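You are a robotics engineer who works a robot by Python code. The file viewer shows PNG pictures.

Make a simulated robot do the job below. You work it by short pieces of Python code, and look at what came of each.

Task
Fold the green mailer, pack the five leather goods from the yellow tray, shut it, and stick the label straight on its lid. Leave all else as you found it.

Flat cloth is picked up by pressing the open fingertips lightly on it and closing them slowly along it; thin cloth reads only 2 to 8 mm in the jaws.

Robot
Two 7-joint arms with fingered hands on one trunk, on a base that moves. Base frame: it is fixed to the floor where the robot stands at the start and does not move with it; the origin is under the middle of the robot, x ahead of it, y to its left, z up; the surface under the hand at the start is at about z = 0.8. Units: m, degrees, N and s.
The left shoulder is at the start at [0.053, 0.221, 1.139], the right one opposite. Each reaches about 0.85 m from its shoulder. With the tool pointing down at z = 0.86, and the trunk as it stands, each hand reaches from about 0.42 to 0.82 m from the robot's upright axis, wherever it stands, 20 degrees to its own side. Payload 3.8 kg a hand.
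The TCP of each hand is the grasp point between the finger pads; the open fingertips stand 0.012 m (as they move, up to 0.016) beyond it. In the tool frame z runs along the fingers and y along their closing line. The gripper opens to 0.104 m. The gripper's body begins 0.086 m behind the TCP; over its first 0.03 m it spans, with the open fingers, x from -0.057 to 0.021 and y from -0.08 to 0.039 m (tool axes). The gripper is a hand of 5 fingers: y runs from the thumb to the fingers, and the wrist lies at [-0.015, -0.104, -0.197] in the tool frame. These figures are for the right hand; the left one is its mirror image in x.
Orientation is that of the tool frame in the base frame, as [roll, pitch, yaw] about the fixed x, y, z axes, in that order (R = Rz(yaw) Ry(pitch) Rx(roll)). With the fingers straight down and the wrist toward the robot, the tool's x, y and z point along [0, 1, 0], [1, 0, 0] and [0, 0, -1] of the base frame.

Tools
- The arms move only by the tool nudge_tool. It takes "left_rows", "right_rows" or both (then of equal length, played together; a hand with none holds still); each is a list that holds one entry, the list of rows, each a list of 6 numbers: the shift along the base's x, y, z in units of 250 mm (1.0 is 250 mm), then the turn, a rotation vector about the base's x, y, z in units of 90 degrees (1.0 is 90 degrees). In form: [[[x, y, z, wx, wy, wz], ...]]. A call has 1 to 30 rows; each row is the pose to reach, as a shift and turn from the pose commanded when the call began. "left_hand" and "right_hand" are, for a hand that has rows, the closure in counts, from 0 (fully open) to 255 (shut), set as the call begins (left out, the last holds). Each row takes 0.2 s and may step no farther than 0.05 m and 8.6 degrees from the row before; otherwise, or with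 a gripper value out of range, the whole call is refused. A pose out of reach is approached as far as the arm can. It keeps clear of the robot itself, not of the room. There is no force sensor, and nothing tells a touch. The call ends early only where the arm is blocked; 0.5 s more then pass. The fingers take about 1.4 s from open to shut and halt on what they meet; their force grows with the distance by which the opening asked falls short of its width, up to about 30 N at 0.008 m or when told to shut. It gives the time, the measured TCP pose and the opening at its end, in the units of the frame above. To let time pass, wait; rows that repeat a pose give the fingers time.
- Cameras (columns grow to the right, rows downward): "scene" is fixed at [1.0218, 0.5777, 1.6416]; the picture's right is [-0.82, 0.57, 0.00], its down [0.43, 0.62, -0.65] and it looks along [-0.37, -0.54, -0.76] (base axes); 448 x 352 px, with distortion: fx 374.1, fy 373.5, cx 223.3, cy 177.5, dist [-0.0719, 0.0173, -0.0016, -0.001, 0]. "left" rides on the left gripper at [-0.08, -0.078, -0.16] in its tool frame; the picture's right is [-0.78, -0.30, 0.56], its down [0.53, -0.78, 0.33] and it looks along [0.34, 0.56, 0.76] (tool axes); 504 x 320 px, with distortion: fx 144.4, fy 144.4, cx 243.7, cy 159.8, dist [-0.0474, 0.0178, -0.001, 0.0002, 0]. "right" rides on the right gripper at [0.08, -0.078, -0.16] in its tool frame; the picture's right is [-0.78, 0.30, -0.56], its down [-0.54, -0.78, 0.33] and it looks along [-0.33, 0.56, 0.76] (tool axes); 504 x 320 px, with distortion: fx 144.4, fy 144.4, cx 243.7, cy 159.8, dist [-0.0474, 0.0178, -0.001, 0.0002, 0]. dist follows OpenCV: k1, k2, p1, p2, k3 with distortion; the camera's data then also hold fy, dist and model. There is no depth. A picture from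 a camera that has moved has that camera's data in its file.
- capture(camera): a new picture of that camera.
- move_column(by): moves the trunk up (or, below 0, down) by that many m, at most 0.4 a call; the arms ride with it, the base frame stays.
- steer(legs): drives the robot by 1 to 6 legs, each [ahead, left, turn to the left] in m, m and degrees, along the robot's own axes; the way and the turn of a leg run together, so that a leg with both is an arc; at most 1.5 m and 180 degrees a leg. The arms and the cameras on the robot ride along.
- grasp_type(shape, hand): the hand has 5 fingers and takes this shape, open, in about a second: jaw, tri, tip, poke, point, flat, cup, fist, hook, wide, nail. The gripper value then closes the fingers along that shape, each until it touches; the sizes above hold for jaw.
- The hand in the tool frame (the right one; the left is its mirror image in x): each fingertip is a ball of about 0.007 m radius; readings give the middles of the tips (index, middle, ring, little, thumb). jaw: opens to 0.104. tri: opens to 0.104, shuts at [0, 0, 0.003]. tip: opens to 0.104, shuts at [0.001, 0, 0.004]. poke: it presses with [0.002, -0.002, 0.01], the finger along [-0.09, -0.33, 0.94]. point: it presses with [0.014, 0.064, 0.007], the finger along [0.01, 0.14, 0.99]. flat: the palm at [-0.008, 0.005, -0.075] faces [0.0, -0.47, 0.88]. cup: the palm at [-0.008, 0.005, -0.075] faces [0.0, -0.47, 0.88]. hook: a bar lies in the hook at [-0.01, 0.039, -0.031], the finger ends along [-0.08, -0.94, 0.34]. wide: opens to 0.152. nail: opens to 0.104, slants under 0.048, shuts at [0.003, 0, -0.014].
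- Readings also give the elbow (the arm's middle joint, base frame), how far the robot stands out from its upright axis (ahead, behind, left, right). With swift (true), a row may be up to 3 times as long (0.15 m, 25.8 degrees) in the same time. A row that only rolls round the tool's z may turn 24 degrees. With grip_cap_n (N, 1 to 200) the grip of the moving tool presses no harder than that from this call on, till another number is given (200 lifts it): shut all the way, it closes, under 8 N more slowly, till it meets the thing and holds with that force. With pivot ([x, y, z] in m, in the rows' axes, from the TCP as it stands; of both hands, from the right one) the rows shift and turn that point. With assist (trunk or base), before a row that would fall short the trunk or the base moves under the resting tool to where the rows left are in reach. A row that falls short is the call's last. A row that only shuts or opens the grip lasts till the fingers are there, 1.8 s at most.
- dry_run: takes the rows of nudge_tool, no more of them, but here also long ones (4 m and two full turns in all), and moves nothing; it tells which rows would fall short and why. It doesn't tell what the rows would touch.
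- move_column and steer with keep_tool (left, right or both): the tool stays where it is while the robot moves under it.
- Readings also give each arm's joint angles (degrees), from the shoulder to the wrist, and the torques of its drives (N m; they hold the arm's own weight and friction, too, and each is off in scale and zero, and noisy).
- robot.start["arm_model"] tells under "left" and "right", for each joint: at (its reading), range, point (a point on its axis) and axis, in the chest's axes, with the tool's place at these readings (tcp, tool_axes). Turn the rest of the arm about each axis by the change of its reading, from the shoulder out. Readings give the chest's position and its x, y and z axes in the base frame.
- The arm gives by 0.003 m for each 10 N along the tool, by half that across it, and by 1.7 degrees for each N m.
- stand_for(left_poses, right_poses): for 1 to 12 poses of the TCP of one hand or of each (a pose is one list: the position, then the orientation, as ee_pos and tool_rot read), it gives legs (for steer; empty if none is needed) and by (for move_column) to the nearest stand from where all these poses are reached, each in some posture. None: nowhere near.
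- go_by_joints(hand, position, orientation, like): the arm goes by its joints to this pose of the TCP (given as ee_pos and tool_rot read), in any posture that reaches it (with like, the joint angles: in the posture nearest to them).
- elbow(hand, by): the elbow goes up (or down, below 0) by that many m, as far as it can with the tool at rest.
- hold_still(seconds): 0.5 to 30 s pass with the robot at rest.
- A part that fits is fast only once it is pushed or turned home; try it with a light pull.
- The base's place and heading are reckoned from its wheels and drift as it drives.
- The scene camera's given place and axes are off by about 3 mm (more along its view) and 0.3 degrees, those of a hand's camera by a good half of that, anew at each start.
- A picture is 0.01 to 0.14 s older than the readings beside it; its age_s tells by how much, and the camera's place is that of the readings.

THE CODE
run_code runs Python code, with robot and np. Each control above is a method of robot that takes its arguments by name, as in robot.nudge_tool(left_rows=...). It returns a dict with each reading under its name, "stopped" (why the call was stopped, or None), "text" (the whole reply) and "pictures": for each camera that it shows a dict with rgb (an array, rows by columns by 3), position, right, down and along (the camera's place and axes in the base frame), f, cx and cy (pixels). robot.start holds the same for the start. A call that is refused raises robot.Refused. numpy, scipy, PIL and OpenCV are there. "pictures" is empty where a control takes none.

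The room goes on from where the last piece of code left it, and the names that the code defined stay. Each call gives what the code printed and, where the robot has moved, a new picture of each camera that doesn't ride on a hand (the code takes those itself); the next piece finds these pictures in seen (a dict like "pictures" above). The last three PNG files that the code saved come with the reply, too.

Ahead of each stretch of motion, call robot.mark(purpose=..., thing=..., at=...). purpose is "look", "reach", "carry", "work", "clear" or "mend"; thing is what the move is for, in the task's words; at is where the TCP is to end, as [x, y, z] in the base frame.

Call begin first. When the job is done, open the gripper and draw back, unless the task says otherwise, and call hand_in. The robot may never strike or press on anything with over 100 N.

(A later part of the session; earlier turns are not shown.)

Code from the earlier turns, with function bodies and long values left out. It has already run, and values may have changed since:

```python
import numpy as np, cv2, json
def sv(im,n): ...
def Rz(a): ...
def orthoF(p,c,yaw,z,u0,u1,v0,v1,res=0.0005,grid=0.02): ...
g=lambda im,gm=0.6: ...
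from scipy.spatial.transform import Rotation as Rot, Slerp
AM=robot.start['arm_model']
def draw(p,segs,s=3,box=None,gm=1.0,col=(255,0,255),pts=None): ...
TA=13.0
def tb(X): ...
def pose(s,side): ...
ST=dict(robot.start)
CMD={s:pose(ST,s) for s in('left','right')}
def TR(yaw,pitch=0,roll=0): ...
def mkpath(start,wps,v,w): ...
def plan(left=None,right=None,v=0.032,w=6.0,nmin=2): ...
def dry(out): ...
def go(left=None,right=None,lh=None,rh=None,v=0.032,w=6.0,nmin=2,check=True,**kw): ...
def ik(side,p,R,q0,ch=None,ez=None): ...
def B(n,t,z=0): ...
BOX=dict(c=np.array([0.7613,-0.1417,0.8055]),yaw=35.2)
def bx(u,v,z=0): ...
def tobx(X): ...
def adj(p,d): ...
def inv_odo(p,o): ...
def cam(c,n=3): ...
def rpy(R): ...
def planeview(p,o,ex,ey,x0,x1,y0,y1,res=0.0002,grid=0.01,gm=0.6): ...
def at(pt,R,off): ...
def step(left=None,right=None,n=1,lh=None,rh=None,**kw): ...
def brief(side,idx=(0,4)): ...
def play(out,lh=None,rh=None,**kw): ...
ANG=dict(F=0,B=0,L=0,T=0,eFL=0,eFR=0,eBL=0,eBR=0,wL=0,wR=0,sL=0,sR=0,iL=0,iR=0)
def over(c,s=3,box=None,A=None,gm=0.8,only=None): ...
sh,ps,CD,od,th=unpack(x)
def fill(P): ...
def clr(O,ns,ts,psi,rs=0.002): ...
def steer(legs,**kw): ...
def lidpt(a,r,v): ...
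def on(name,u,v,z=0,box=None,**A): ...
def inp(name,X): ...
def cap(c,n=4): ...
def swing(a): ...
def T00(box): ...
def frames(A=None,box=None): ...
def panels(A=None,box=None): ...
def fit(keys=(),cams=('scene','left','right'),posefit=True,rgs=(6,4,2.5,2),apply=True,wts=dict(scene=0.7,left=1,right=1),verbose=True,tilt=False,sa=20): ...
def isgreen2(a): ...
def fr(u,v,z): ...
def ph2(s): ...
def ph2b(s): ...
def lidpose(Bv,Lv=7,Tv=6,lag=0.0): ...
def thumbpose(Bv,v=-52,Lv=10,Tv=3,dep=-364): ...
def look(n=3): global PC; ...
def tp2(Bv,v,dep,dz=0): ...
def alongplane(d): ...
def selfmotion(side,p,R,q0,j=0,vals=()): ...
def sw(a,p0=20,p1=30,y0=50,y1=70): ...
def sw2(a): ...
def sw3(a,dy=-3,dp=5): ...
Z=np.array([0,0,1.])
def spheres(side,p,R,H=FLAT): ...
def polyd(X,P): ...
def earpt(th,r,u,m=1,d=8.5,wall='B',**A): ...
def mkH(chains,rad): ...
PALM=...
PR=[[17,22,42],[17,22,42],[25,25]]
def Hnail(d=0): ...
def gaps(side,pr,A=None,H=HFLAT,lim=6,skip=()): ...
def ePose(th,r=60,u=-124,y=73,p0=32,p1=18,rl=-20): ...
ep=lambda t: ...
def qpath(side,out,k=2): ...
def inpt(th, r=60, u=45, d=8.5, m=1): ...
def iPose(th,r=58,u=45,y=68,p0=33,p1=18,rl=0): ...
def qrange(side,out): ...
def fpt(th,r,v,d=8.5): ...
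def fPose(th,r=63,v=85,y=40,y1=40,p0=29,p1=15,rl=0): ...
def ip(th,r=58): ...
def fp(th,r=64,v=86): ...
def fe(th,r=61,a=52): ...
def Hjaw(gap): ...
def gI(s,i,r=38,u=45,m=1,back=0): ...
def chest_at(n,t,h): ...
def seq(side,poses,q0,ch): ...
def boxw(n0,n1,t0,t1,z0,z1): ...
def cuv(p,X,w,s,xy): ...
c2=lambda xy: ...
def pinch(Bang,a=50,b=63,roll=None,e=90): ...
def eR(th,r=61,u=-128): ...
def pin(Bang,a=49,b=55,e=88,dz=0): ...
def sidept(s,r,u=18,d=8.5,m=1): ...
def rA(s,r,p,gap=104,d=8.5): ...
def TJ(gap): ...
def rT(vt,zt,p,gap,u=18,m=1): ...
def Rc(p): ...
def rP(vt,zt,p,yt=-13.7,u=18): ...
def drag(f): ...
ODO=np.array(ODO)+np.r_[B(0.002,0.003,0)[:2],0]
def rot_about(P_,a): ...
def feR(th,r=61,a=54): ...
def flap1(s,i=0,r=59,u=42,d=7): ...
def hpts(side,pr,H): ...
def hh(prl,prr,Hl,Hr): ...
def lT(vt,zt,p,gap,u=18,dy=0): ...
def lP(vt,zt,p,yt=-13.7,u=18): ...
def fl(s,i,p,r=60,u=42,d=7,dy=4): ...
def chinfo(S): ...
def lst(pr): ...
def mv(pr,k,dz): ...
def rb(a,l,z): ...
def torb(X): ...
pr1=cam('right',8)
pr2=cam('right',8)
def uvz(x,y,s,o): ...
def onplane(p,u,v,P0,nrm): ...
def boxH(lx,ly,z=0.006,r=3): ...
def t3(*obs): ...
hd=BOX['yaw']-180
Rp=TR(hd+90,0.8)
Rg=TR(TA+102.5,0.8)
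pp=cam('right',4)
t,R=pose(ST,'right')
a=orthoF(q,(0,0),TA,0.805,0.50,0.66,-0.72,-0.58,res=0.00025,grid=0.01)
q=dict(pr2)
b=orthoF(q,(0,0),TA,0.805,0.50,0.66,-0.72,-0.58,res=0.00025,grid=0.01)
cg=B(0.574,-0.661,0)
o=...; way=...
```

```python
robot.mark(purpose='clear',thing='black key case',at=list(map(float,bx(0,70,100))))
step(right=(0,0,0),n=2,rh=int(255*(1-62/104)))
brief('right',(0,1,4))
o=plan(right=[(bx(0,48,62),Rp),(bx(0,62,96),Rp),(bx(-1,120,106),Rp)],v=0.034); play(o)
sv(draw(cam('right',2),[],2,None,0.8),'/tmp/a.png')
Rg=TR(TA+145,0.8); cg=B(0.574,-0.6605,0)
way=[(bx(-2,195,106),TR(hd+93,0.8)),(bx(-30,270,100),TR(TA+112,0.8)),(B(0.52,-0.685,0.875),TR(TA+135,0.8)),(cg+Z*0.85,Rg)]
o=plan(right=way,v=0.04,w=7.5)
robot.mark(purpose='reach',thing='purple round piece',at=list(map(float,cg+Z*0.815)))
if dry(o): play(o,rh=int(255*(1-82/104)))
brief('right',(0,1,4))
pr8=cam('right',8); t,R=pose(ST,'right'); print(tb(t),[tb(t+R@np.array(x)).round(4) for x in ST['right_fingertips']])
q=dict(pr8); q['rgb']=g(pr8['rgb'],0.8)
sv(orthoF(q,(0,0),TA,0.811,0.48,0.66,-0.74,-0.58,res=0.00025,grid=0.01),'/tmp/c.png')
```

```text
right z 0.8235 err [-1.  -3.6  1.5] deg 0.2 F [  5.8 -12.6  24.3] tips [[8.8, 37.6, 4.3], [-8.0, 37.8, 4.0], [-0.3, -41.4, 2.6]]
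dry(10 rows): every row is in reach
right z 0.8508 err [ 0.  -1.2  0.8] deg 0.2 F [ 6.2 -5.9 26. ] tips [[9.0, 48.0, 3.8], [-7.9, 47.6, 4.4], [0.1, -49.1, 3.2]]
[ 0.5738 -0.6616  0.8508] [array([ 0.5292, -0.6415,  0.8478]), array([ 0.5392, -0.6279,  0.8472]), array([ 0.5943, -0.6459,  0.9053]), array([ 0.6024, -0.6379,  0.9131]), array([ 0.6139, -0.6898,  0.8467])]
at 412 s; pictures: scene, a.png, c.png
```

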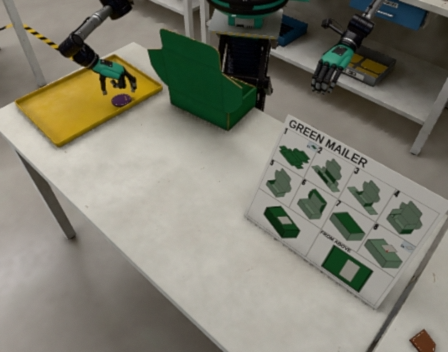

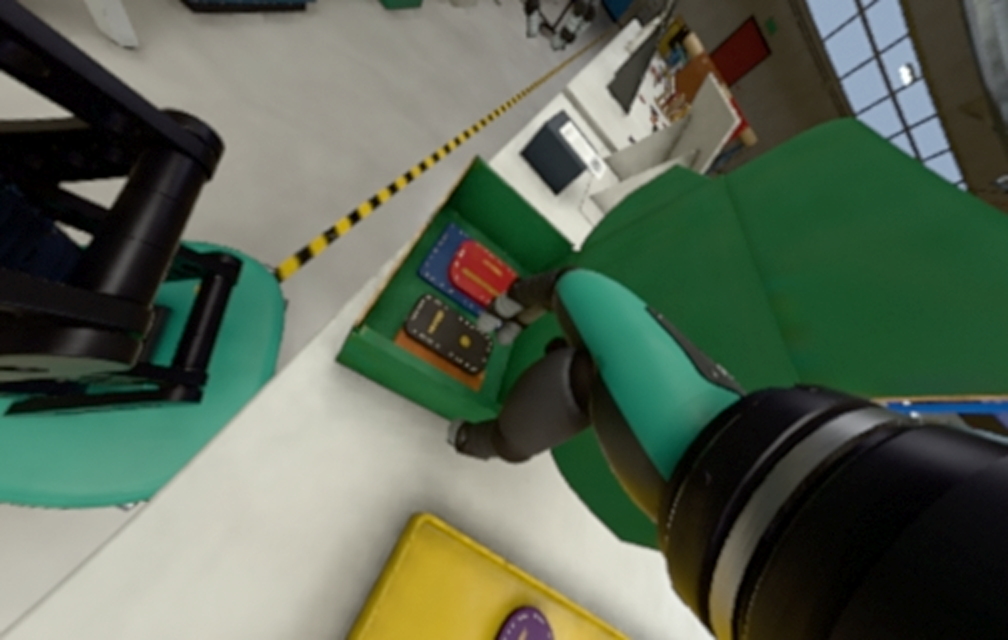

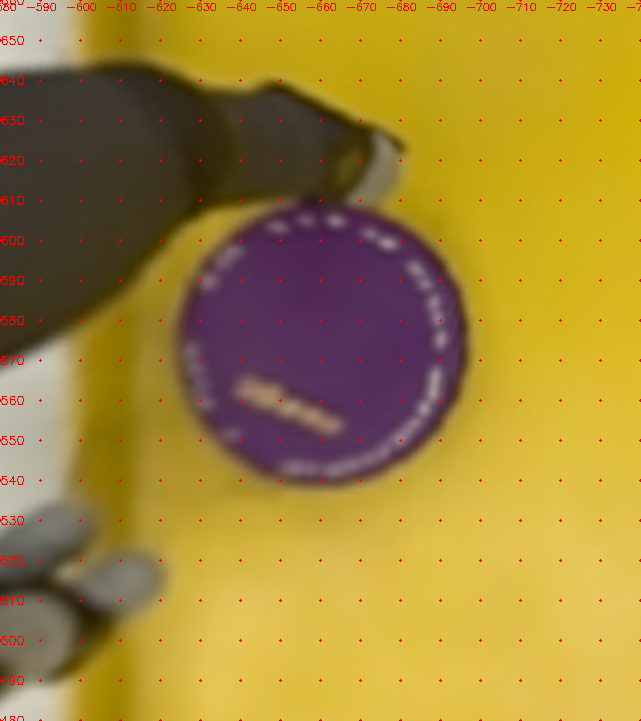

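```python
Rg=TR(TA+145,0.5,-0.7); cg=B(0.574,-0.6590,0)
go(right=[(cg+Z*0.812,Rg)],v=0.014,nmin=3,check=False)
brief('right',(0,1,4))
step(right=(0,0,0),n=5,rh=255,grip_cap_n=9)
brief('right',(0,1,4))
pp=cam('right',4); t,R=pose(ST,'right')
sv(planeview(pp,t+R[:,2]*0.006,-R[:,0],R[:,1],-0.06,0.06,-0.06,0.06,res=0.0002,grid=0.01,gm=0.8),'/tmp/a.png')
```

```text
right z 0.8147 err [-0.3 -0.   2.7] deg 0.3 F [ 6.4 -3.7 18.4] tips [[9.0, 48.0, 3.8], [-7.9, 47.6, 4.4], [0.1, -49.1, 3.2]]
right z 0.8148 err [-0.   0.4  2.8] deg 0.2 F [ 5.8 -4.7 19.3] tips [[8.1, 38.2, 4.0], [-10.1, 38.6, 4.5], [0.3, -44.6, 2.9]]
at 415 s; pictures: scene, a.png
```

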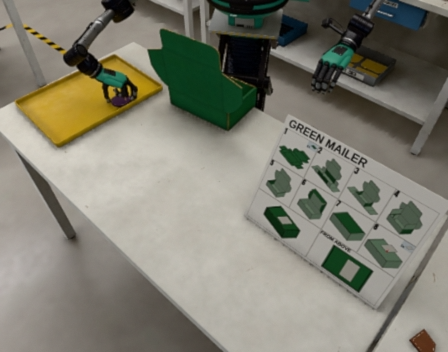

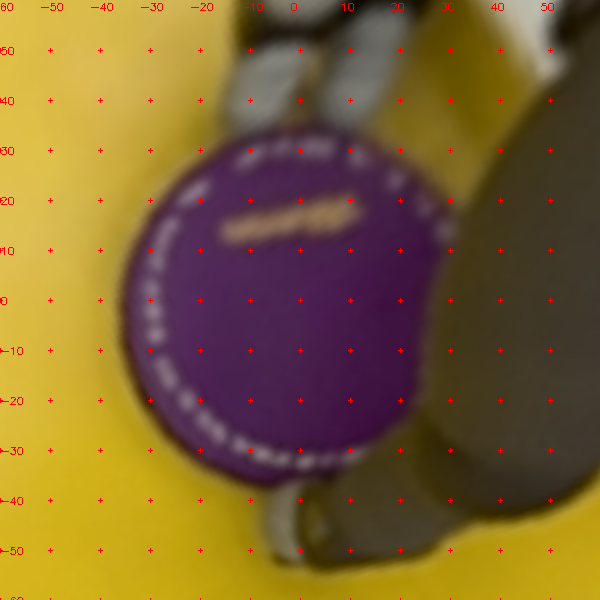

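```python
robot.mark(purpose='carry',thing='purple round piece',at=list(map(float,bx(-8,-38,33))))
go(right=[(CMD['right'][0]+Z*0.015,Rg),(B(0.56,-0.672,0.842),TR(TA+140,0.5,-0.7))],v=0.008,check=False)
brief('right',(0,1,4))
pp=cam('right',4); t,R=pose(ST,'right')
sv(planeview(pp,t+R[:,2]*0.006,-R[:,0],R[:,1],-0.06,0.06,-0.06,0.06,res=0.0002,grid=0.01,gm=0.8),'/tmp/a.png')
```

```text
right z 0.8418 err [-1.  -1.  -0.2] deg 0.3 F [ 4.9 -7.1 27. ] tips [[8.1, 38.2, 4.0], [-8.8, 38.0, 3.6], [-0.1, -43.4, 2.9]]
at 417 s; pictures: scene, a.png
```

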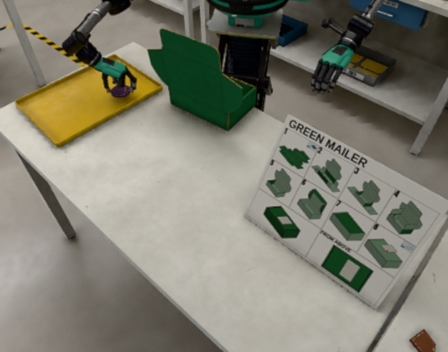

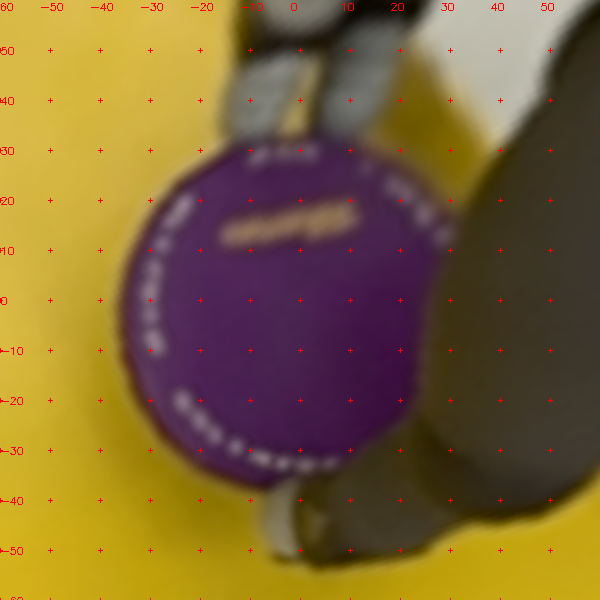

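```python
Rp=TR(hd+90,0.5,-0.7)
way=[(B(0.50,-0.695,0.872),TR(TA+128,0.5,-0.7)),(bx(-22,262,100),TR(TA+108,0.5,-0.7)),(bx(-2,190,104),TR(hd+92,0.5,-0.7)),(bx(0,80,104),Rp),(bx(-5,-25,95),Rp),(bx(-8,-39,62),Rp),(bx(-8,-40,33),Rp)]
o=plan(right=way,v=0.03,w=6)
print([ (i,g_) for i,g_ in ((i,gaps('right',p_,H=Hjaw(80),lim=10)) for i,p_ in enumerate(o['right'])) if g_]); print(qrange('right',o))
if dry(o): play(o)
brief('right',(0,1,4)); print(tobx(pose(ST,'right')[0]))
look(); sv(over('right',3),'/tmp/a.png')
```

```text
[(0, {'tray': '8@m3.0'})]
min [ 21.  37. -52.  84.  59. -96. -97.] max [ 52. 113. -21. 137. 136. -38.  -4.] step 17 err 0.0
dry(19 rows): every row is in reach
right z 0.8363 err [ 0.4 -0.   0.3] deg 0.3 F [ 3.1 -9.1 31. ] tips [[9.5, 37.2, 3.7], [-8.8, 38.0, 3.6], [-0.1, -43.4, 2.9]]
[ -8.3524 -39.8414  33.3   ]
at 421 s; pictures: scene, a.png
```

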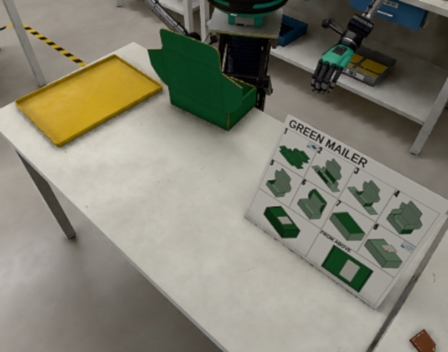

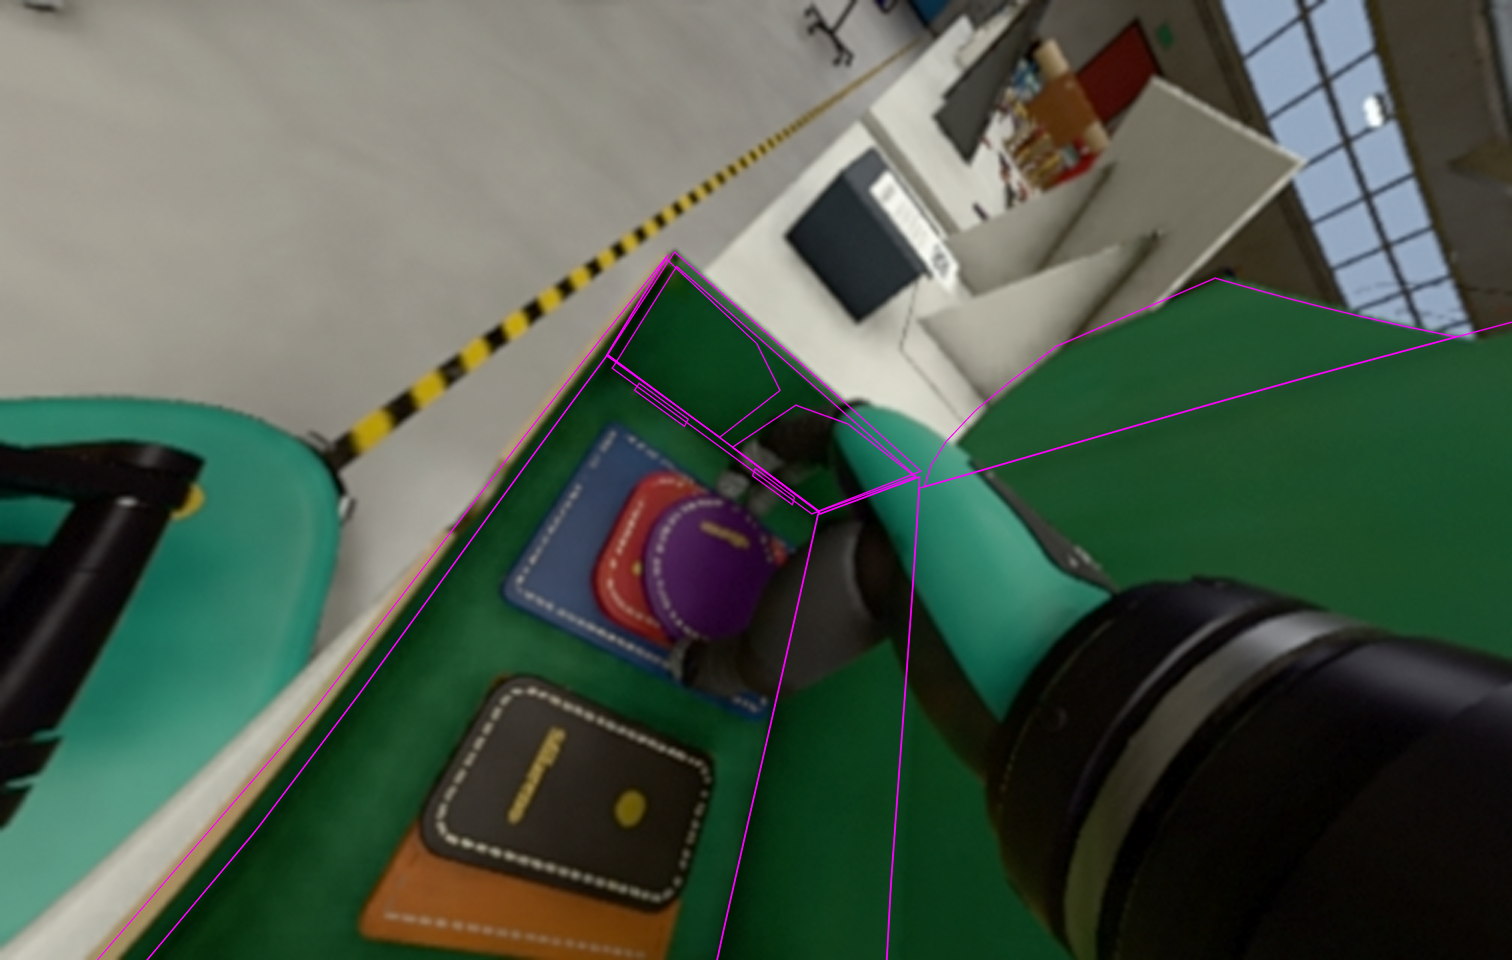

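```python
robot.mark(purpose='clear',thing='purple round piece',at=list(map(float,bx(10,20,115))))
step(right=(0,0,0),n=2,rh=int(255*(1-82/104)))
brief('right',(0,1,4))
o=plan(right=[(bx(-6,-35,66),Rp),(bx(0,-15,100),Rp),(bx(12,15,118),Rp)],v=0.034)
if dry(o): play(o)
look(6); H_c=PC
sv(draw(PC['right'],[],3,None,0.8),'/tmp/a.png'); sv(draw(PC['left'],[],3,None,0.8),'/tmp/b.png')
q=dict(PC['right']); q['rgb']=g(q['rgb'],0.7)
sv(orthoF(q,BOX['c'],BOX['yaw']-180,0.812,-0.12,0.12,-0.16,0.16,res=0.0004,grid=0.02),'/tmp/c.png')
```

```text
right z 0.8367 err [ 0.7 -0.1  0.7] deg 0.3 F [ 2.3 -5.6 27.6] tips [[9.2, 47.9, 4.5], [-8.0, 48.0, 3.9], [0.6, -49.0, 3.3]]
dry(5 rows): every row is in reach
at 425 s; pictures: scene, a.png, b.png, c.png
```

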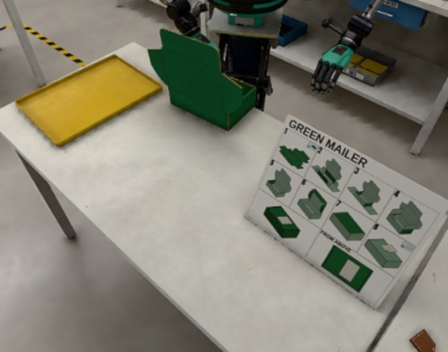

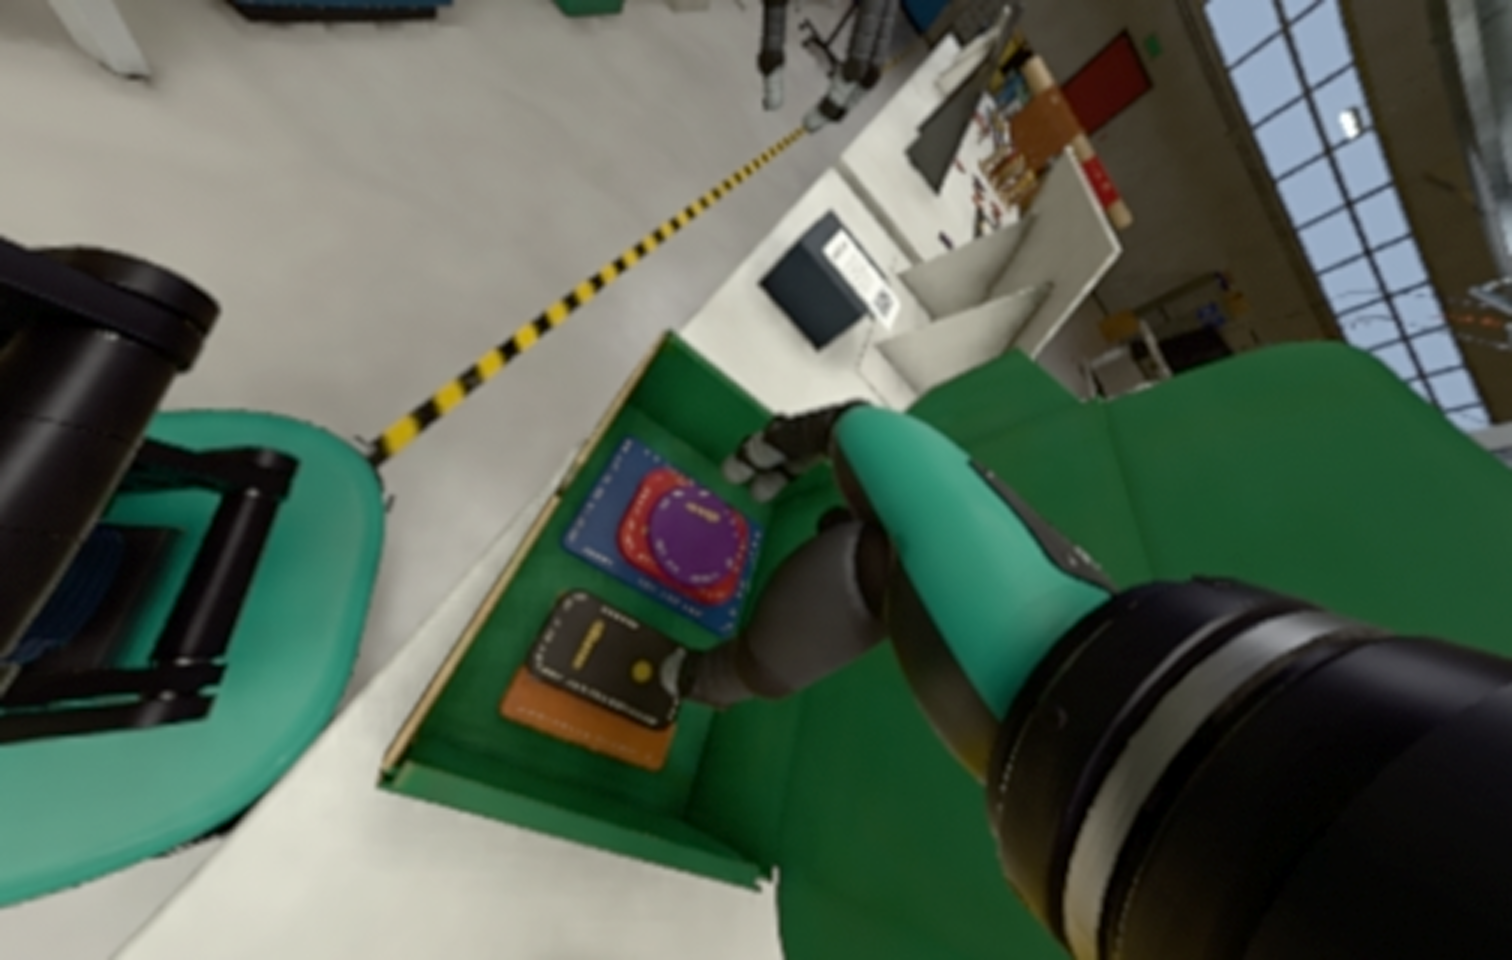

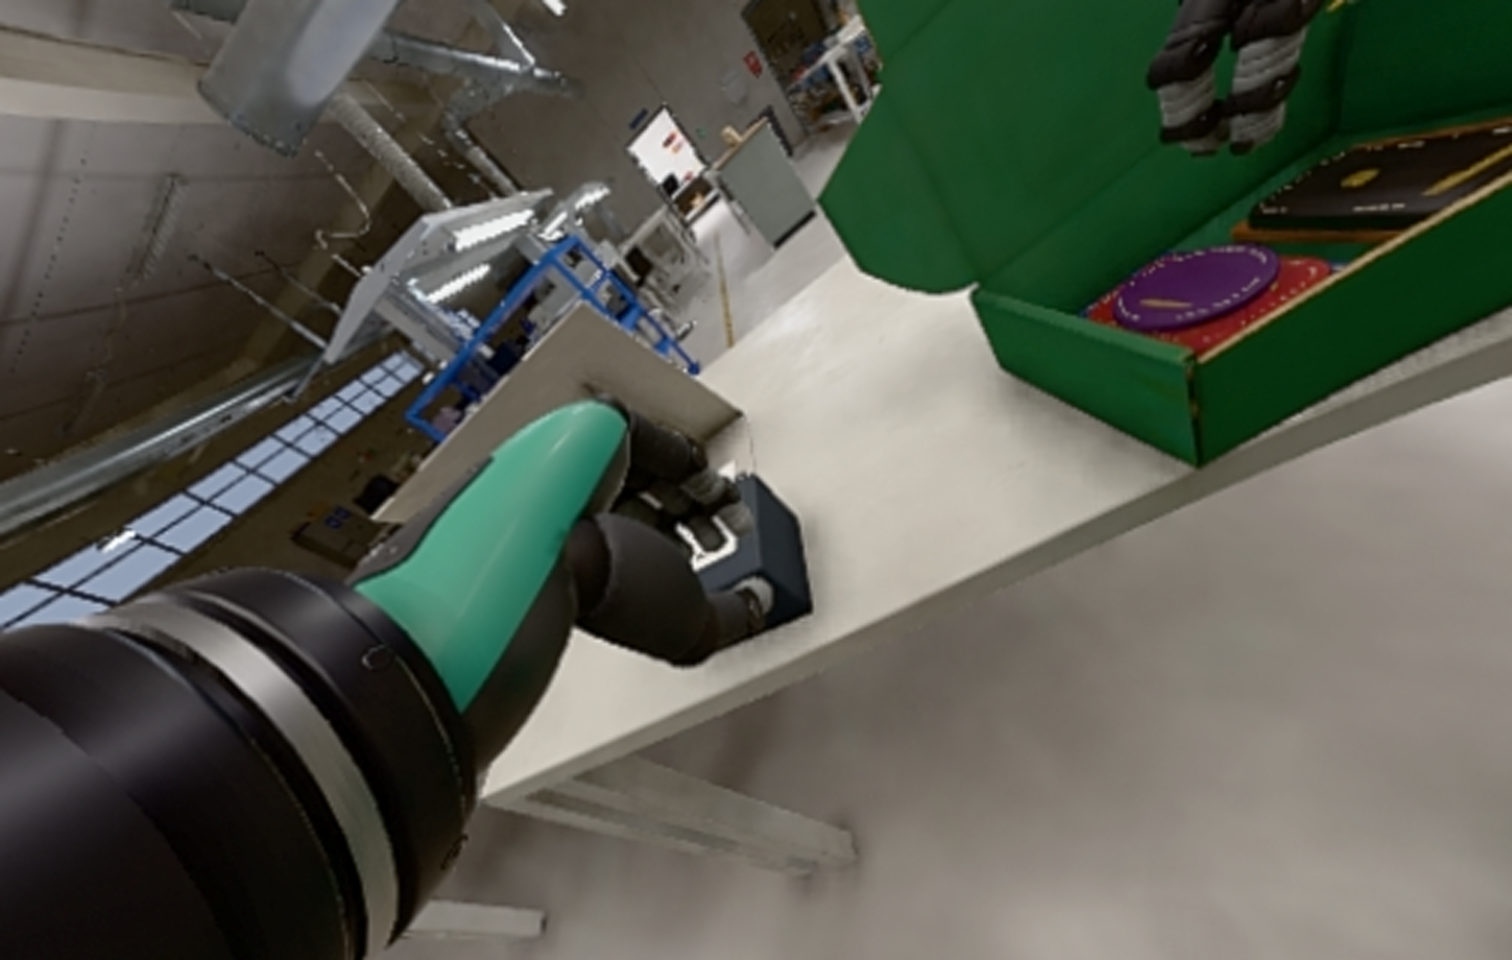

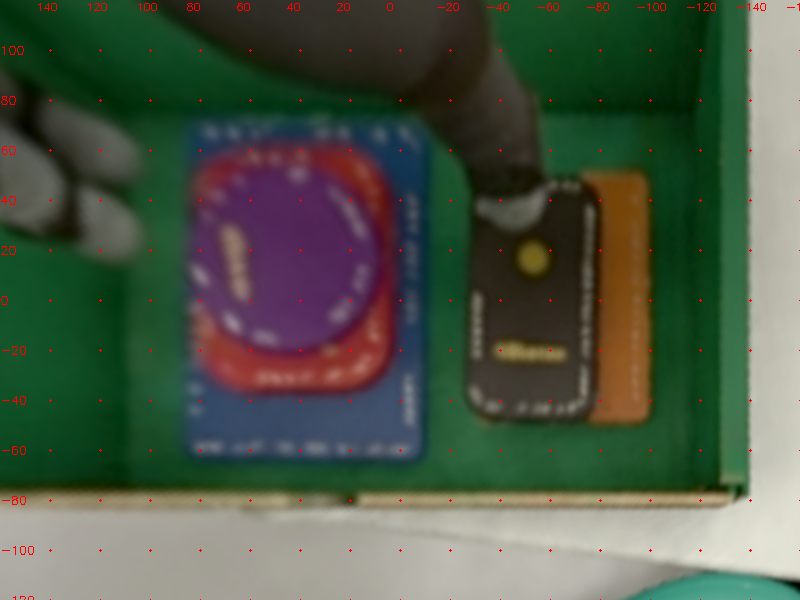

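```python
b0=dict(BOX); fit(['L'],rgs=(5,3,2),sa=3); hd=BOX['yaw']-180
def Htri(gap):
    y=gap/2+7.3; k=gap/104
    c=[[(8,25,-75),(8,30+16*k,-42),(8.5,y+11*(1-k)-2*k,-17),(8.5,y,3.8)],[(-10,25,-72),(-9,32+15*k,-40),(-9,y+12*(1-k)-2*k,-16),(-9,y,4)],[(-28,22,-73),(-27,26,-42),(-25,6,-36),(-24.4,-7.4,-53)],[(-44,15,-78),(-41,19,-50),(-38,3,-43),(-37,-9,-56)],[(10,-22,-100),(4,-32-16*k,-55),(1,-y-12*(1-k)+2*k,-22),(0,-y,3)]]
    return mkH(c+PALM,[[10,9.5,8,7.2]]*4+[[14,12,9,7.2]]+PR)
GF=42; YT=GF/2+7.3
def fork(kind,w,al,L,s,comp=0,out=0,Lo=None,dq=0,rr=None):
    """kind 'T' tuck, 'L'/'R' wing; w flap angle, al hand angle, L lid angle, s place along the crease"""
    F=frames({**ANG,'L':L})['L']; Fo=frames({**ANG,'L':L if Lo is None else Lo})['L']
    if kind=='T': c=np.array([-316,s,0.]); ph=np.array([-1,0,0.]); ln=71
    else: m=1 if kind=='L' else -1; c=np.array([-158-s,113*m,0.]); ph=np.array([0,m,0.]); ln=69
    qh=np.array([0,0,1.]); a=np.radians(al); wr=np.radians(w)
    Ro=Fo[:3,:3]/np.linalg.norm(Fo[:3,0]); y=Ro@(np.cos(a)*ph-np.sin(a)*qh); z=Ro@(-np.sin(a)*ph-np.cos(a)*qh); R=np.c_[np.cross(y,z),y,z]
    d=np.cos(wr)*ph+np.sin(wr)*qh; nn=-np.sin(wr)*ph+np.cos(wr)*qh
    if al+w<69 and rr is None: P=c+ln*d; off=np.array([0,YT-4.5,-8.1])
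    else: P=c+((ln-9.7-7.2*np.radians(al+w-69)) if rr is None else rr)*d-8.5*nn; off=np.array([0,YT,4.0])
    P=P+(out-comp)*ph+dq*qh
    return at((F@np.r_[P,1])[:3],R,off/1000)
stand=tb(bx(560,0)); print(stand, hd-TA)
ch=chest_at(stand[0],stand[1],hd)
tk=[(0,35,-4.5,0,25),(0,33,-4.5,0,3),(0,22,-4.5,1,0),(12,9.5,-3,2,0),(30,11,-2,2,0),(54,15,0,2,0),(75,20,0,1,0),(100,22,0,1,0),(125,22,0,1,0),(148,22,0,1,0)]
TK=[fork('T',w,al,L,15,comp=c_,out=o_,Lo=-4.5) for w,al,L,c_,o_ in tk]
Q,e=seq('right',TK,ST['right_joint angles'],ch); print(Q.round(0),e)
for pr,(w,al,L,c_,o_) in zip(TK,tk): print(w,al,tobx(pr[0]).round(0),gaps('right',pr,dict(ANG,T=w,L=L),H=Htri(GF),lim=20))
wg=[(0,35,-4.5,0,30),(0,33,-4.5,0,3),(0,22,-4.5,1,0),(12,9.5,-3,2,0),(30,11,-2,2,0),(54,15,0,2,0),(75,22,2,2,0),(92,30,4,2,0),(92,38,20,2,0),(92,45,35,2,0),(92,48,50,2,0)]
for side,kd in (('right','L'),('left','R')):
    W=[fork(kd,w,al,L,112,comp=c_,out=o_,Lo=-10) for w,al,L,c_,o_ in wg]
    Q,e=seq(side,W,Q[-1] if side=='right' else ST['left_joint angles'],ch); print(Q.round(0),e)
    if side=='right':
        for pr,(w,al,L,c_,o_) in zip(W,wg): print(w,al,L,tobx(pr[0]).round(0),'wrist',tobx(pr[0]+pr[1]@[-.015,-.104,-.197]).round(0),gaps(side,pr,dict(ANG,T=70,L=L,wL=w,wR=w),H=Htri(GF),lim=20))
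```

```text
fit tbl [ 0.3677 -0.4024  0.803 ] psi 187.47 pitch 0.0 roll 0.0 {'L': '-3.2±0.3'} n [108, 65, 95] med px 0.34
[-0.1876 -0.4752  0.803 ] 7.469189351670565
[[-66. 147.  76. 107.  11. -68.  99.]
 [-66. 147.  71. 108.   6. -68. 104.]
 [-66. 147.  65. 109.  -9. -70. 114.]
 [-66. 147.  59. 111. -22. -78. 121.]
 [-66. 147.  58. 116. -21. -82. 119.]
 [-66. 147.  57. 121. -18. -86. 118.]
 [-66. 147.  57. 123. -14. -86. 118.]
 [-66. 147.  55. 123. -13. -85. 120.]
 [-66. 147.  53. 122. -15. -82. 122.]
 [-66. 147.  51. 119. -15. -79. 124.]] 50.7976852843133
0 35 [-96.  15. 306.] {'T': '14@t3.0'}
0 33 [-95.  15. 283.] {'T': '2@i2.5'}
0 22 [-99.  15. 278.] {'L': '13@t3.0', 'T': '-1@i2.5'}
12 9.5 [-84.  15. 277.] {'L': '13@t3.0', 'T': '-2@i2.5'}
30 11 [-58.  15. 270.] {'T': '-2@i2.5'}
54 15 [-26.  15. 250.] {'T': '-1@i2.5'}
75 20 [-15.  15. 233.] {'T': '0@m3.0'}
100 22 [-12.  15. 209.] {'T': '0@m3.0'}
125 22 [-20.  15. 187.] {'T': '0@m3.0'}
148 22 [-34.  15. 173.] {'T': '1@m3.0'}
[[-66. 119.  63. 113.  19. -47. 172.]
 [-66. 124.  64. 113.  21. -52. 172.]
 [-66. 131.  65. 111.  25. -67. 172.]
 [-66. 138.  67. 110.  28. -83. 172.]
 [-66. 136.  67. 116.  26. -84. 172.]
 [-66. 133.  68. 122.  25. -84. 172.]
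 [-66. 130.  67. 126.  23. -78. 172.]
 [-66. 126.  67. 128.  21. -70. 172.]
 [-66. 117.  62. 134.  16. -60. 172.]
 [-66. 111.  57. 136.  11. -49. 172.]
 [-66. 108.  53. 137.   7. -44. 172.]] 89.53816965602472
0 35 -4.5 [-86. 188. 189.] wrist [135. 216. 214.] {'wL': '13@t3.0'}
0 33 -4.5 [-86. 161. 189.] wrist [135. 181. 214.] {'wL': '2@m2.8'}
0 22 -4.5 [-91. 156. 188.] wrist [130. 133. 213.] {'L': '11@t3.0', 'wL': '-1@m2.5'}
12 9.5 -3 [-79. 154. 188.] wrist [131.  84. 212.] {'L': '10@t3.0', 'wL': '-2@m2.5'}
30 11 -2 [-56. 146. 189.] wrist [156.  81. 213.] {'wL': '-2@m2.5'}
54 15 0 [-30. 126. 190.] wrist [187.  77. 215.] {'wL': '-2@m2.5'}
75 22 2 [-14. 109. 189.] wrist [207.  86. 215.] {'wL': '-1@m3.0'}
92 30 4 [ -6.  95. 188.] wrist [216. 104. 214.] {'wL': '-1@i3.0'}
92 38 20 [ 24.  98. 168.] wrist [242. 137. 193.] {'wL': '-1@i3.0'}
92 45 35 [ 45. 101. 144.] wrist [257. 166. 168.] {'wL': '-1@i3.0'}
92 48 50 [ 59. 102. 115.] wrist [267. 179. 138.] {'F': '10@l2.0', 'T': '11@t1.8', 'eFL': '11@l2.0', 'wL': '-1@i3.0', 'sL': '8@l2.0', 'iL': '15@r2.0'}
[[ 39.  48. -43. 112. 164.  51. -19.]
 [ 28.  27. -25. 112. 164.  52. -44.]
 [ 30.  19. -28. 109. 149.  63. -41.]
 [ 32.  12. -33. 106. 134.  75. -37.]
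 [ 29.  13. -34. 111. 134.  76. -38.]
 [ 25.  15. -35. 117. 135.  76. -39.]
 [ 22.  18. -35. 122. 140.  72. -40.]
 [ 21.  22. -34. 125. 148.  66. -40.]
 [ 13.  31. -32. 131. 153.  57. -38.]
 [  7.  38. -29. 132. 156.  46. -34.]
 [  1.  39. -28. 130. 152.  39. -30.]] 8.970929113494972
at 425 s; pictures: none, as the robot has not moved
```

```python
x,y,h=ST['robot x, y, heading']
def ride(pr,xyh): 
    Rr_=Rz(xyh[2]-h); return (Rr_@(pr[0]-[x,y,0])+[xyh[0],xyh[1],0],Rr_@pr[1])
sb=B(stand[0],stand[1],0); xyh=(sb[0],sb[1],hd)
def follow(side,p0,way,q0,ch,v=0.03,w=6,pr=4):
    ln,f=mkpath(p0,way,v,w); n=int(ln)+2; P=[f(s) for s in np.linspace(0,1,n)]
    Q=[];E=[];q=np.array(q0,float);EL=[]
    for p_ in P:
        q,e,pts=ik(side,*p_,q,ch=ch); Q.append(q);E.append(e);EL.append(pts[3][2])
    for i in list(range(0,n,pr))+[n-1]: print(i,Q[i].round(0),'e %.1f'%E[i],'elb %.2f'%EL[i])
    return Q[-1]
r0=ride(CMD['right'],xyh); l0=ride(CMD['left'],xyh); print(tobx(r0[0]),tobx(l0[0]))
qr=follow('right',r0,[(bx(90,60,250),TR(hd+40,30)),(bx(-30,15,335),TR(hd,48))]+TK,ST['right_joint angles'],ch)
WL_=[fork('L',w,al,L,112,comp=c_,out=o_,Lo=-10) for w,al,L,c_,o_ in wg]; WR_=[fork('R',w,al,L,112,comp=c_,out=o_,Lo=-10) for w,al,L,c_,o_ in wg]
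print('right wing'); qr2=follow('right',TK[-3],[(bx(30,110,205),Rot.from_matrix(TK[-3][1]).as_matrix()),(bx(0,200,195),WL_[0][1])]+WL_,qr,ch)
print('left wing'); ql=follow('left',l0,[(bx(20,-230,190),WR_[0][1])]+WR_,ST['left_joint angles'],ch)
```

```text
[157.0484  55.9451 118.    ] [  93.0494 -297.0225  156.    ]
0 [-45. 132.  47. 128.  96. -28.   6.] e 0.0 elb 1.25
4 [-39. 118.  51. 135.  70. -26.  37.] e 0.0 elb 1.23
8 [-50. 118.  66. 137.  35. -40.  76.] e 0.0 elb 1.22
12 [-52. 140.  73. 126.  25. -70.  97.] e 0.0 elb 1.25
16 [-66. 147.  76. 107.  11. -68.  99.] e 18.8 elb 1.20
20 [-66. 147.  61. 110. -17. -74. 118.] e 37.7 elb 1.20
24 [-66. 147.  57. 123. -14. -86. 118.] e 31.7 elb 1.20
26 [-66. 147.  51. 119. -15. -79. 124.] e 50.8 elb 1.19
right wing
0 [-66. 147.  55. 123. -13. -85. 120.] e 35.5 elb 1.19
4 [-64. 139.  44. 133. -21. -96. 126.] e 0.0 elb 1.19
8 [-66. 127.  46. 137. -22. -91. 144.] e 0.0 elb 1.17
12 [-66. 119.  47. 137. -20. -83. 164.] e 0.0 elb 1.16
16 [-66. 108.  55. 137.  -7. -67. 172.] e 24.3 elb 1.16
20 [-66. 106.  62. 128.  13. -50. 172.] e 51.6 elb 1.16
24 [-66. 129.  65. 112.  23. -61. 172.] e 70.2 elb 1.18
28 [-66. 135.  67. 118.  25. -84. 172.] e 89.1 elb 1.19
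32 [-66. 123.  65. 131.  19. -65. 172.] e 79.6 elb 1.18
35 [-66. 108.  53. 137.   7. -44. 172.] e 85.7 elb 1.15
left wing
0 [ 45. 106. -49. 127. 107. -14. -16.] e 0.0 elb 1.20
4 [ 41. 109. -52. 131. 116.   1.  -5.] e 0.0 elb 1.21
8 [ 35. 109. -51. 134. 132.  17.  -1.] e 0.0 elb 1.22
12 [ 32. 102. -50. 136. 148.  31.  -0.] e 0.0 elb 1.18
16 [ 33.  87. -49. 136. 160.  47.   0.] e 0.0 elb 1.12
20 [ 64.  70. -77. 124. 164.  56.   5.] e 5.4 elb 1.08
24 [ 37.  32. -38. 110. 158.  63. -30.] e 0.0 elb 0.93
28 [ 36.  24. -44. 113. 142.  84. -30.] e 0.0 elb 0.91
32 [ 27.  36. -43. 128. 153.  68. -28.] e 0.0 elb 0.91
35 [ 12.  51. -40. 130. 147.  45. -13.] e 0.0 elb 0.94
at 425 s; pictures: none, as the robot has not moved
```

```python
def seqz(side,poses,q0,ch,ez):
    q=np.array(q0,float); out=[]
    for p_ in poses:
        q,e,pts=ik(side,*p_,q,ch=ch,ez=ez); out.append(np.r_[q,e,pts[3][2]*100])
    return np.array(out)
for ez in (0.92,1.0):
    print('tuck',ez); print(seqz('right',[TK[i] for i in(0,3,6,9)],[40,30,-40,100,60,-60,0],ch,ez).round(0))
    print('wingR'); print(seqz('right',[WL_[i] for i in(0,3,7,10)],[40,30,-40,110,140,60,-30],ch,ez).round(0))
    print('wingR alt'); print(seqz('right',[WL_[i] for i in(0,3,7,10)],[40,30,-40,110,-30,-60,140],ch,ez).round(0))
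    print('wingL'); print(seqz('left',[WR_[i] for i in(0,3,7,10)],[40,30,-40,110,140,60,-30],ch,ez).round(0))
print(ST['right_joint angles'],ST['left_joint angles'],ST['right_elbow'],ST['left_elbow'])
print(np.round(AM['right']['axis'],2),np.round(AM['right']['point'],3),np.round(AM['right']['tool_axes'],2),AM['right']['at'])
```

```text
tuck 0.92
[[ 45.  -8. -27. 103. -29. -61.  27.   0.  93.]
 [ 44.  15. -48. 102. -62. -51.  77.   0.  92.]
 [ 42.  23. -57. 117. -50. -66.  71.   0.  92.]
 [ 42.  24. -61. 109. -53. -64.  80.   0.  92.]]
wingR
[[ 36.  46. -39. 112. 164.  50. -23.   9.  96.]
 [ 41.  23. -45. 106. 144.  84. -27.   0.  92.]
 [ 33.  34. -47. 125. 153.  74. -27.   0.  92.]
 [  5.  45. -33. 130. 149.  42. -22.   0.  92.]]
wingR alt
[[ 28.  36. -25. 113. -10. -49. 139.   0.  92.]
 [ 41.  23. -45. 106. -37. -84. 153.   0.  92.]
 [ 33.  34. -47. 125. -28. -74. 153.   0.  92.]
 [  5.  45. -33. 130. -31. -42. 158.   0.  92.]]
wingL
[[ 37.  46. -40. 112. 164.  50. -22.   9.  96.]
 [ 41.  24. -45. 106. 144.  84. -27.   0.  92.]
 [ 33.  35. -47. 125. 153.  74. -27.   0.  92.]
 [  5.  45. -33. 130. 150.  41. -22.   0.  92.]]
tuck 1.0
[[ 65.  17. -51. 103. -14. -72.  56.   0. 100.]
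 [ 65.  26. -72. 102. -50. -68.  91.   0. 100.]
 [ 65.  31. -78. 117. -39. -80.  85.   0. 100.]
 [ 66.  30. -85. 109. -41. -78.  94.   0. 100.]]
wingR
[[ 39.  48. -43. 112. 164.  51. -19.   9.  97.]
 [ 62.  35. -70. 106. 160.  93. -10.   0. 100.]
 [ 57.  46. -71. 125. 161.  82.  -8.   0. 100.]
 [ 37.  61. -67. 130. 146.  54.   3.   0. 100.]]
wingR alt
[[ 46.  53. -50. 113. -11. -52. 164.   0. 100.]
 [ 62.  35. -70. 106. -20. -93. 170.   0. 100.]
 [ 57.  46. -72. 125. -19. -82. 172.   0. 100.]
 [ 18.  55. -47. 130. -34. -48. 172.   0.  96.]]
wingL
[[ 40.  49. -44. 112. 164.  51. -18.   9.  98.]
 [ 62.  35. -70. 106. 160.  93. -10.   0. 100.]
 [ 57.  46. -71. 125. 161.  82.  -8.   0. 100.]
 [ 36.  61. -66. 130. 146.  54.   3.   0. 100.]]
[-44.9, 130.9, 46.8, 128.5, 96.1, -27.7, 5.6] [44.7, 105.9, -49.8, 127.5, 107.0, -13.9, -15.9] [0.58, -0.7156, 1.2488] [-0.2212, -0.1904, 1.1997]
[[ 0.   -1.    0.  ]
 [-0.96  0.   -0.29]
 [-0.09 -0.95  0.31]
 [ 0.04  0.31  0.95]
 [ 0.87  0.46 -0.19]
 [-0.48  0.72 -0.49]
 [ 0.71  0.   -0.7 ]] [[ 0.04  -0.152  0.   ]
 [ 0.04  -0.221  0.   ]
 [ 0.032 -0.304  0.028]
 [ 0.042 -0.5    0.091]
 [ 0.147 -0.477  0.079]
 [ 0.342 -0.375  0.037]
 [ 0.381 -0.375 -0.001]] [[-0.    1.   -0.  ]
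 [ 0.99  0.    0.15]
 [ 0.15 -0.   -0.99]] [16.9, 108.98, -18.44, 124.83, -105.44, 41.23, -136.29]
at 425 s; pictures: none, as the robot has not moved
```

```python
def drive(n,t,hdg,**kw):
    x,y,h=ST['robot x, y, heading']; turn=hdg+TA-h; d=Rz(-h-turn/2)@(B(n,t,0)-[x,y,0]); a=np.radians(turn)/2
    if abs(a)>1e-3: d=d*a/np.sin(a)
    steer([[float(d[0]),float(d[1]),float(turn)]],**kw)
    x,y,h=ST['robot x, y, heading']; print('at',tb(np.array([x,y,0])),h-TA)
robot.mark(purpose='reach',thing='green mailer: lid tuck',at=list(map(float,TK[0][0])))
drive(-0.195,-0.477,7.5)
look(); b0=dict(BOX)
for c in ('scene','left','right'):
    BOX.update(b0); fit([],cams=(c,),rgs=(6,4,3,2))
BOX.update(b0); fit(['L','T','wL','wR'],rgs=(6,4,3,2),sa=3); hd=BOX['yaw']-180
print(tobx(CMD['right'][0]),tobx(CMD['left'][0]),ST['right_joint angles'],ST['left_joint angles'])
sv(over('left',2),'/tmp/a.png'); sv(over('right',2),'/tmp/b.png')
```

```text
steer None [-0.0779, -0.5111, 21.2] []
at [-0.1909 -0.4805  0.    ] 8.2
fit tbl [ 0.3701 -0.4007  0.803 ] psi 186.36 pitch 0.0 roll 0.0 {} n [138] med px 0.43
fit tbl [ 0.362  -0.4009  0.803 ] psi 187.30 pitch 0.0 roll 0.0 {} n [161] med px 0.37
fit tbl [ 0.3616 -0.4034  0.803 ] psi 187.37 pitch 0.0 roll 0.0 {} n [99] med px 0.22
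fit tbl [ 0.362  -0.4018  0.803 ] psi 187.05 pitch 0.0 roll 0.0 {'L': '-6.0±0.4', 'T': '1.9±1.5', 'wL': '-2.6±0.8', 'wR': '-1.8±1.0'} n [138, 162, 96] med px 0.39
[155.4911  58.9284 117.9   ] [  95.1329 -296.0921  154.7   ] [-44.9, 131.0, 46.8, 128.5, 96.0, -27.7, 5.7] [44.7, 105.9, -49.8, 127.5, 107.0, -13.9, -15.9]
at 427 s; pictures: scene, a.png, b.png
```

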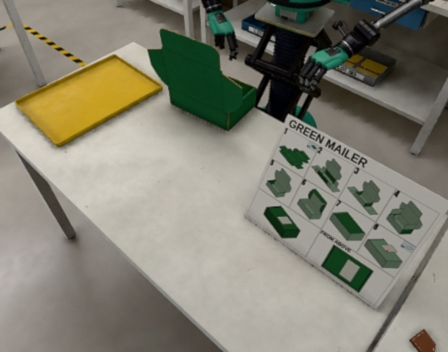

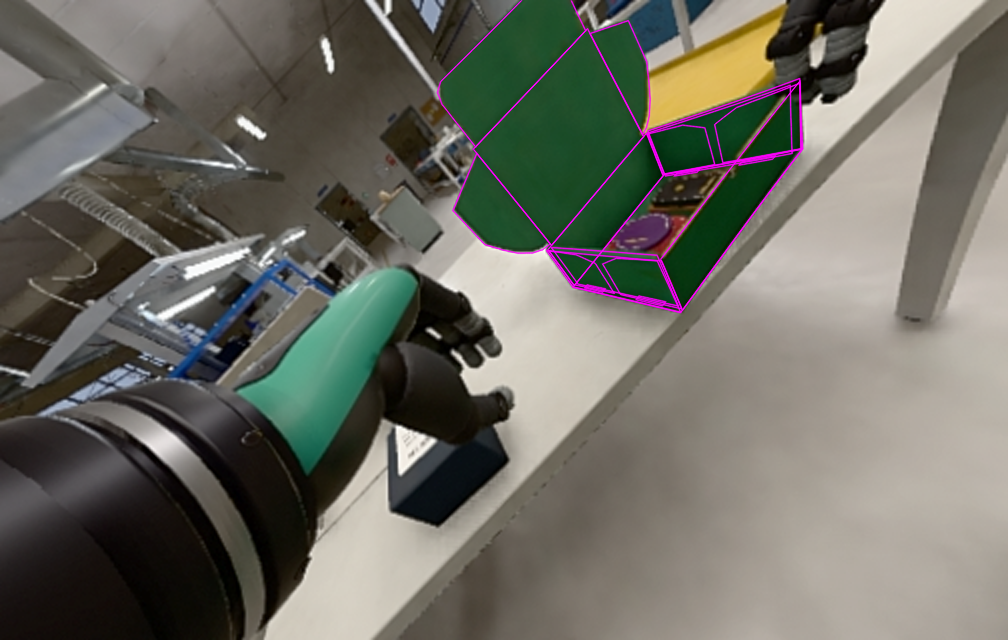

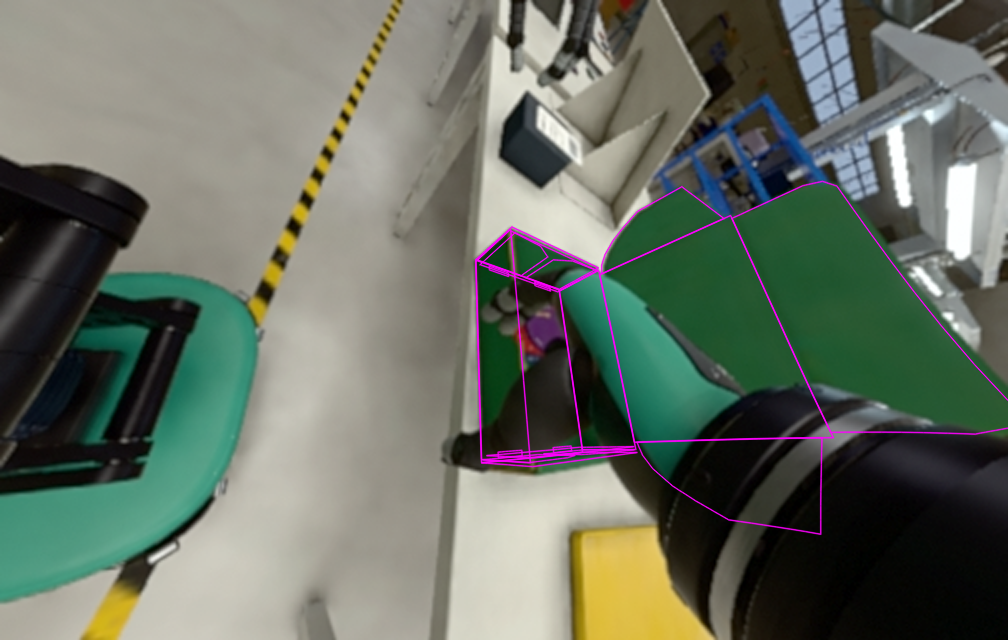

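```python
fit(['L','T','wL','wR'],cams=('left','right'),rgs=(5,3,2),sa=3); bh=dict(BOX); Ah=dict(ANG)
raw=adj(cap('scene',4),CD['scene'])
def scene_box(O):
    PC['scene']=inv_odo(raw,O); BOX.update(bh); fit([],cams=('scene',),rgs=(5,3,2),verbose=False); r=BOX['c']-bh['c']; BOX.update(bh); return r[:2]
r0_=scene_box(ODO); O1=ODO+np.r_[r0_,0]; r1=scene_box(O1); print(r0_,r1)
if np.linalg.norm(r1)>np.linalg.norm(r0_): O1=ODO-np.r_[r0_,0]; r1=scene_box(O1); print(r1)
ODO=O1; print(ODO); hd=BOX['yaw']-180
L0=ANG['L']
tk=[(0,35,L0,0,25),(0,33,L0,0,3),(0,22,L0,1,0),(12,9.5,L0+1.5,2,0),(30,11,-2,2,0),(54,15,0,2,0),(75,20,0,1,0),(100,22,0,1,0),(125,22,0,1,0),(148,22,0,1,0)]
TK=[fork('T',w,al,L,15,comp=c_,out=o_,Lo=-4.5) for w,al,L,c_,o_ in tk]
wg=[(0,30,L0,0,32),(0,30,L0,0,3),(0,22,L0,1,0),(12,9.5,L0+1.5,2,0),(30,11,-2,2,0),(54,15,0,2,0),(75,22,2,2,0),(92,30,4,2,0),(92,38,20,2,0),(92,45,35,2,0),(92,48,50,2,0)]
WL_=[fork('L',w,al,L,112,comp=c_,out=o_,Lo=-10) for w,al,L,c_,o_ in wg]; WR_=[fork('R',w,al,L,112,comp=c_,out=o_,Lo=-10) for w,al,L,c_,o_ in wg]
o=plan(right=[(bx(100,50,240),TR(hd+45,28)),(bx(-20,15,335),TR(hd,50))]+TK,v=0.045,w=8); dry(o)
o=plan(left=[(bx(10,-235,190),WR_[0][1])]+WR_,v=0.045,w=8); dry(o)
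```

```text
fit tbl [ 0.3617 -0.4013  0.803 ] psi 187.15 pitch 0.0 roll 0.0 {'L': '-2.0±0.6', 'T': '4.5±3.7', 'wL': '-6.0±1.0', 'wR': '-6.9±1.1'} n [160, 94] med px 0.36
[0.0079 0.0027] [0. 0.]
[ 0.0099 -0.0006 -0.2241]
dry(20 rows): right hand would fall short: row 12, 13, 14, 15, 16, 17, 18, 19, 20 (row 12: joint 1, 2 at its end (1 is at the shoulder); short by 0.048 m and 1.0 degrees; another posture of the arm reaches the last pose; with assist the robot looks for a place from which the rows are in reach)
dry(27 rows): left hand would fall short: row 16, 17 (row 16: joint 5 at its end (1 is at the shoulder); short by 0.035 m and 1.0 degrees; another posture of the arm reaches the last pose; with assist the robot looks for a place from which the rows are in reach)
at 427 s; pictures: scene
```

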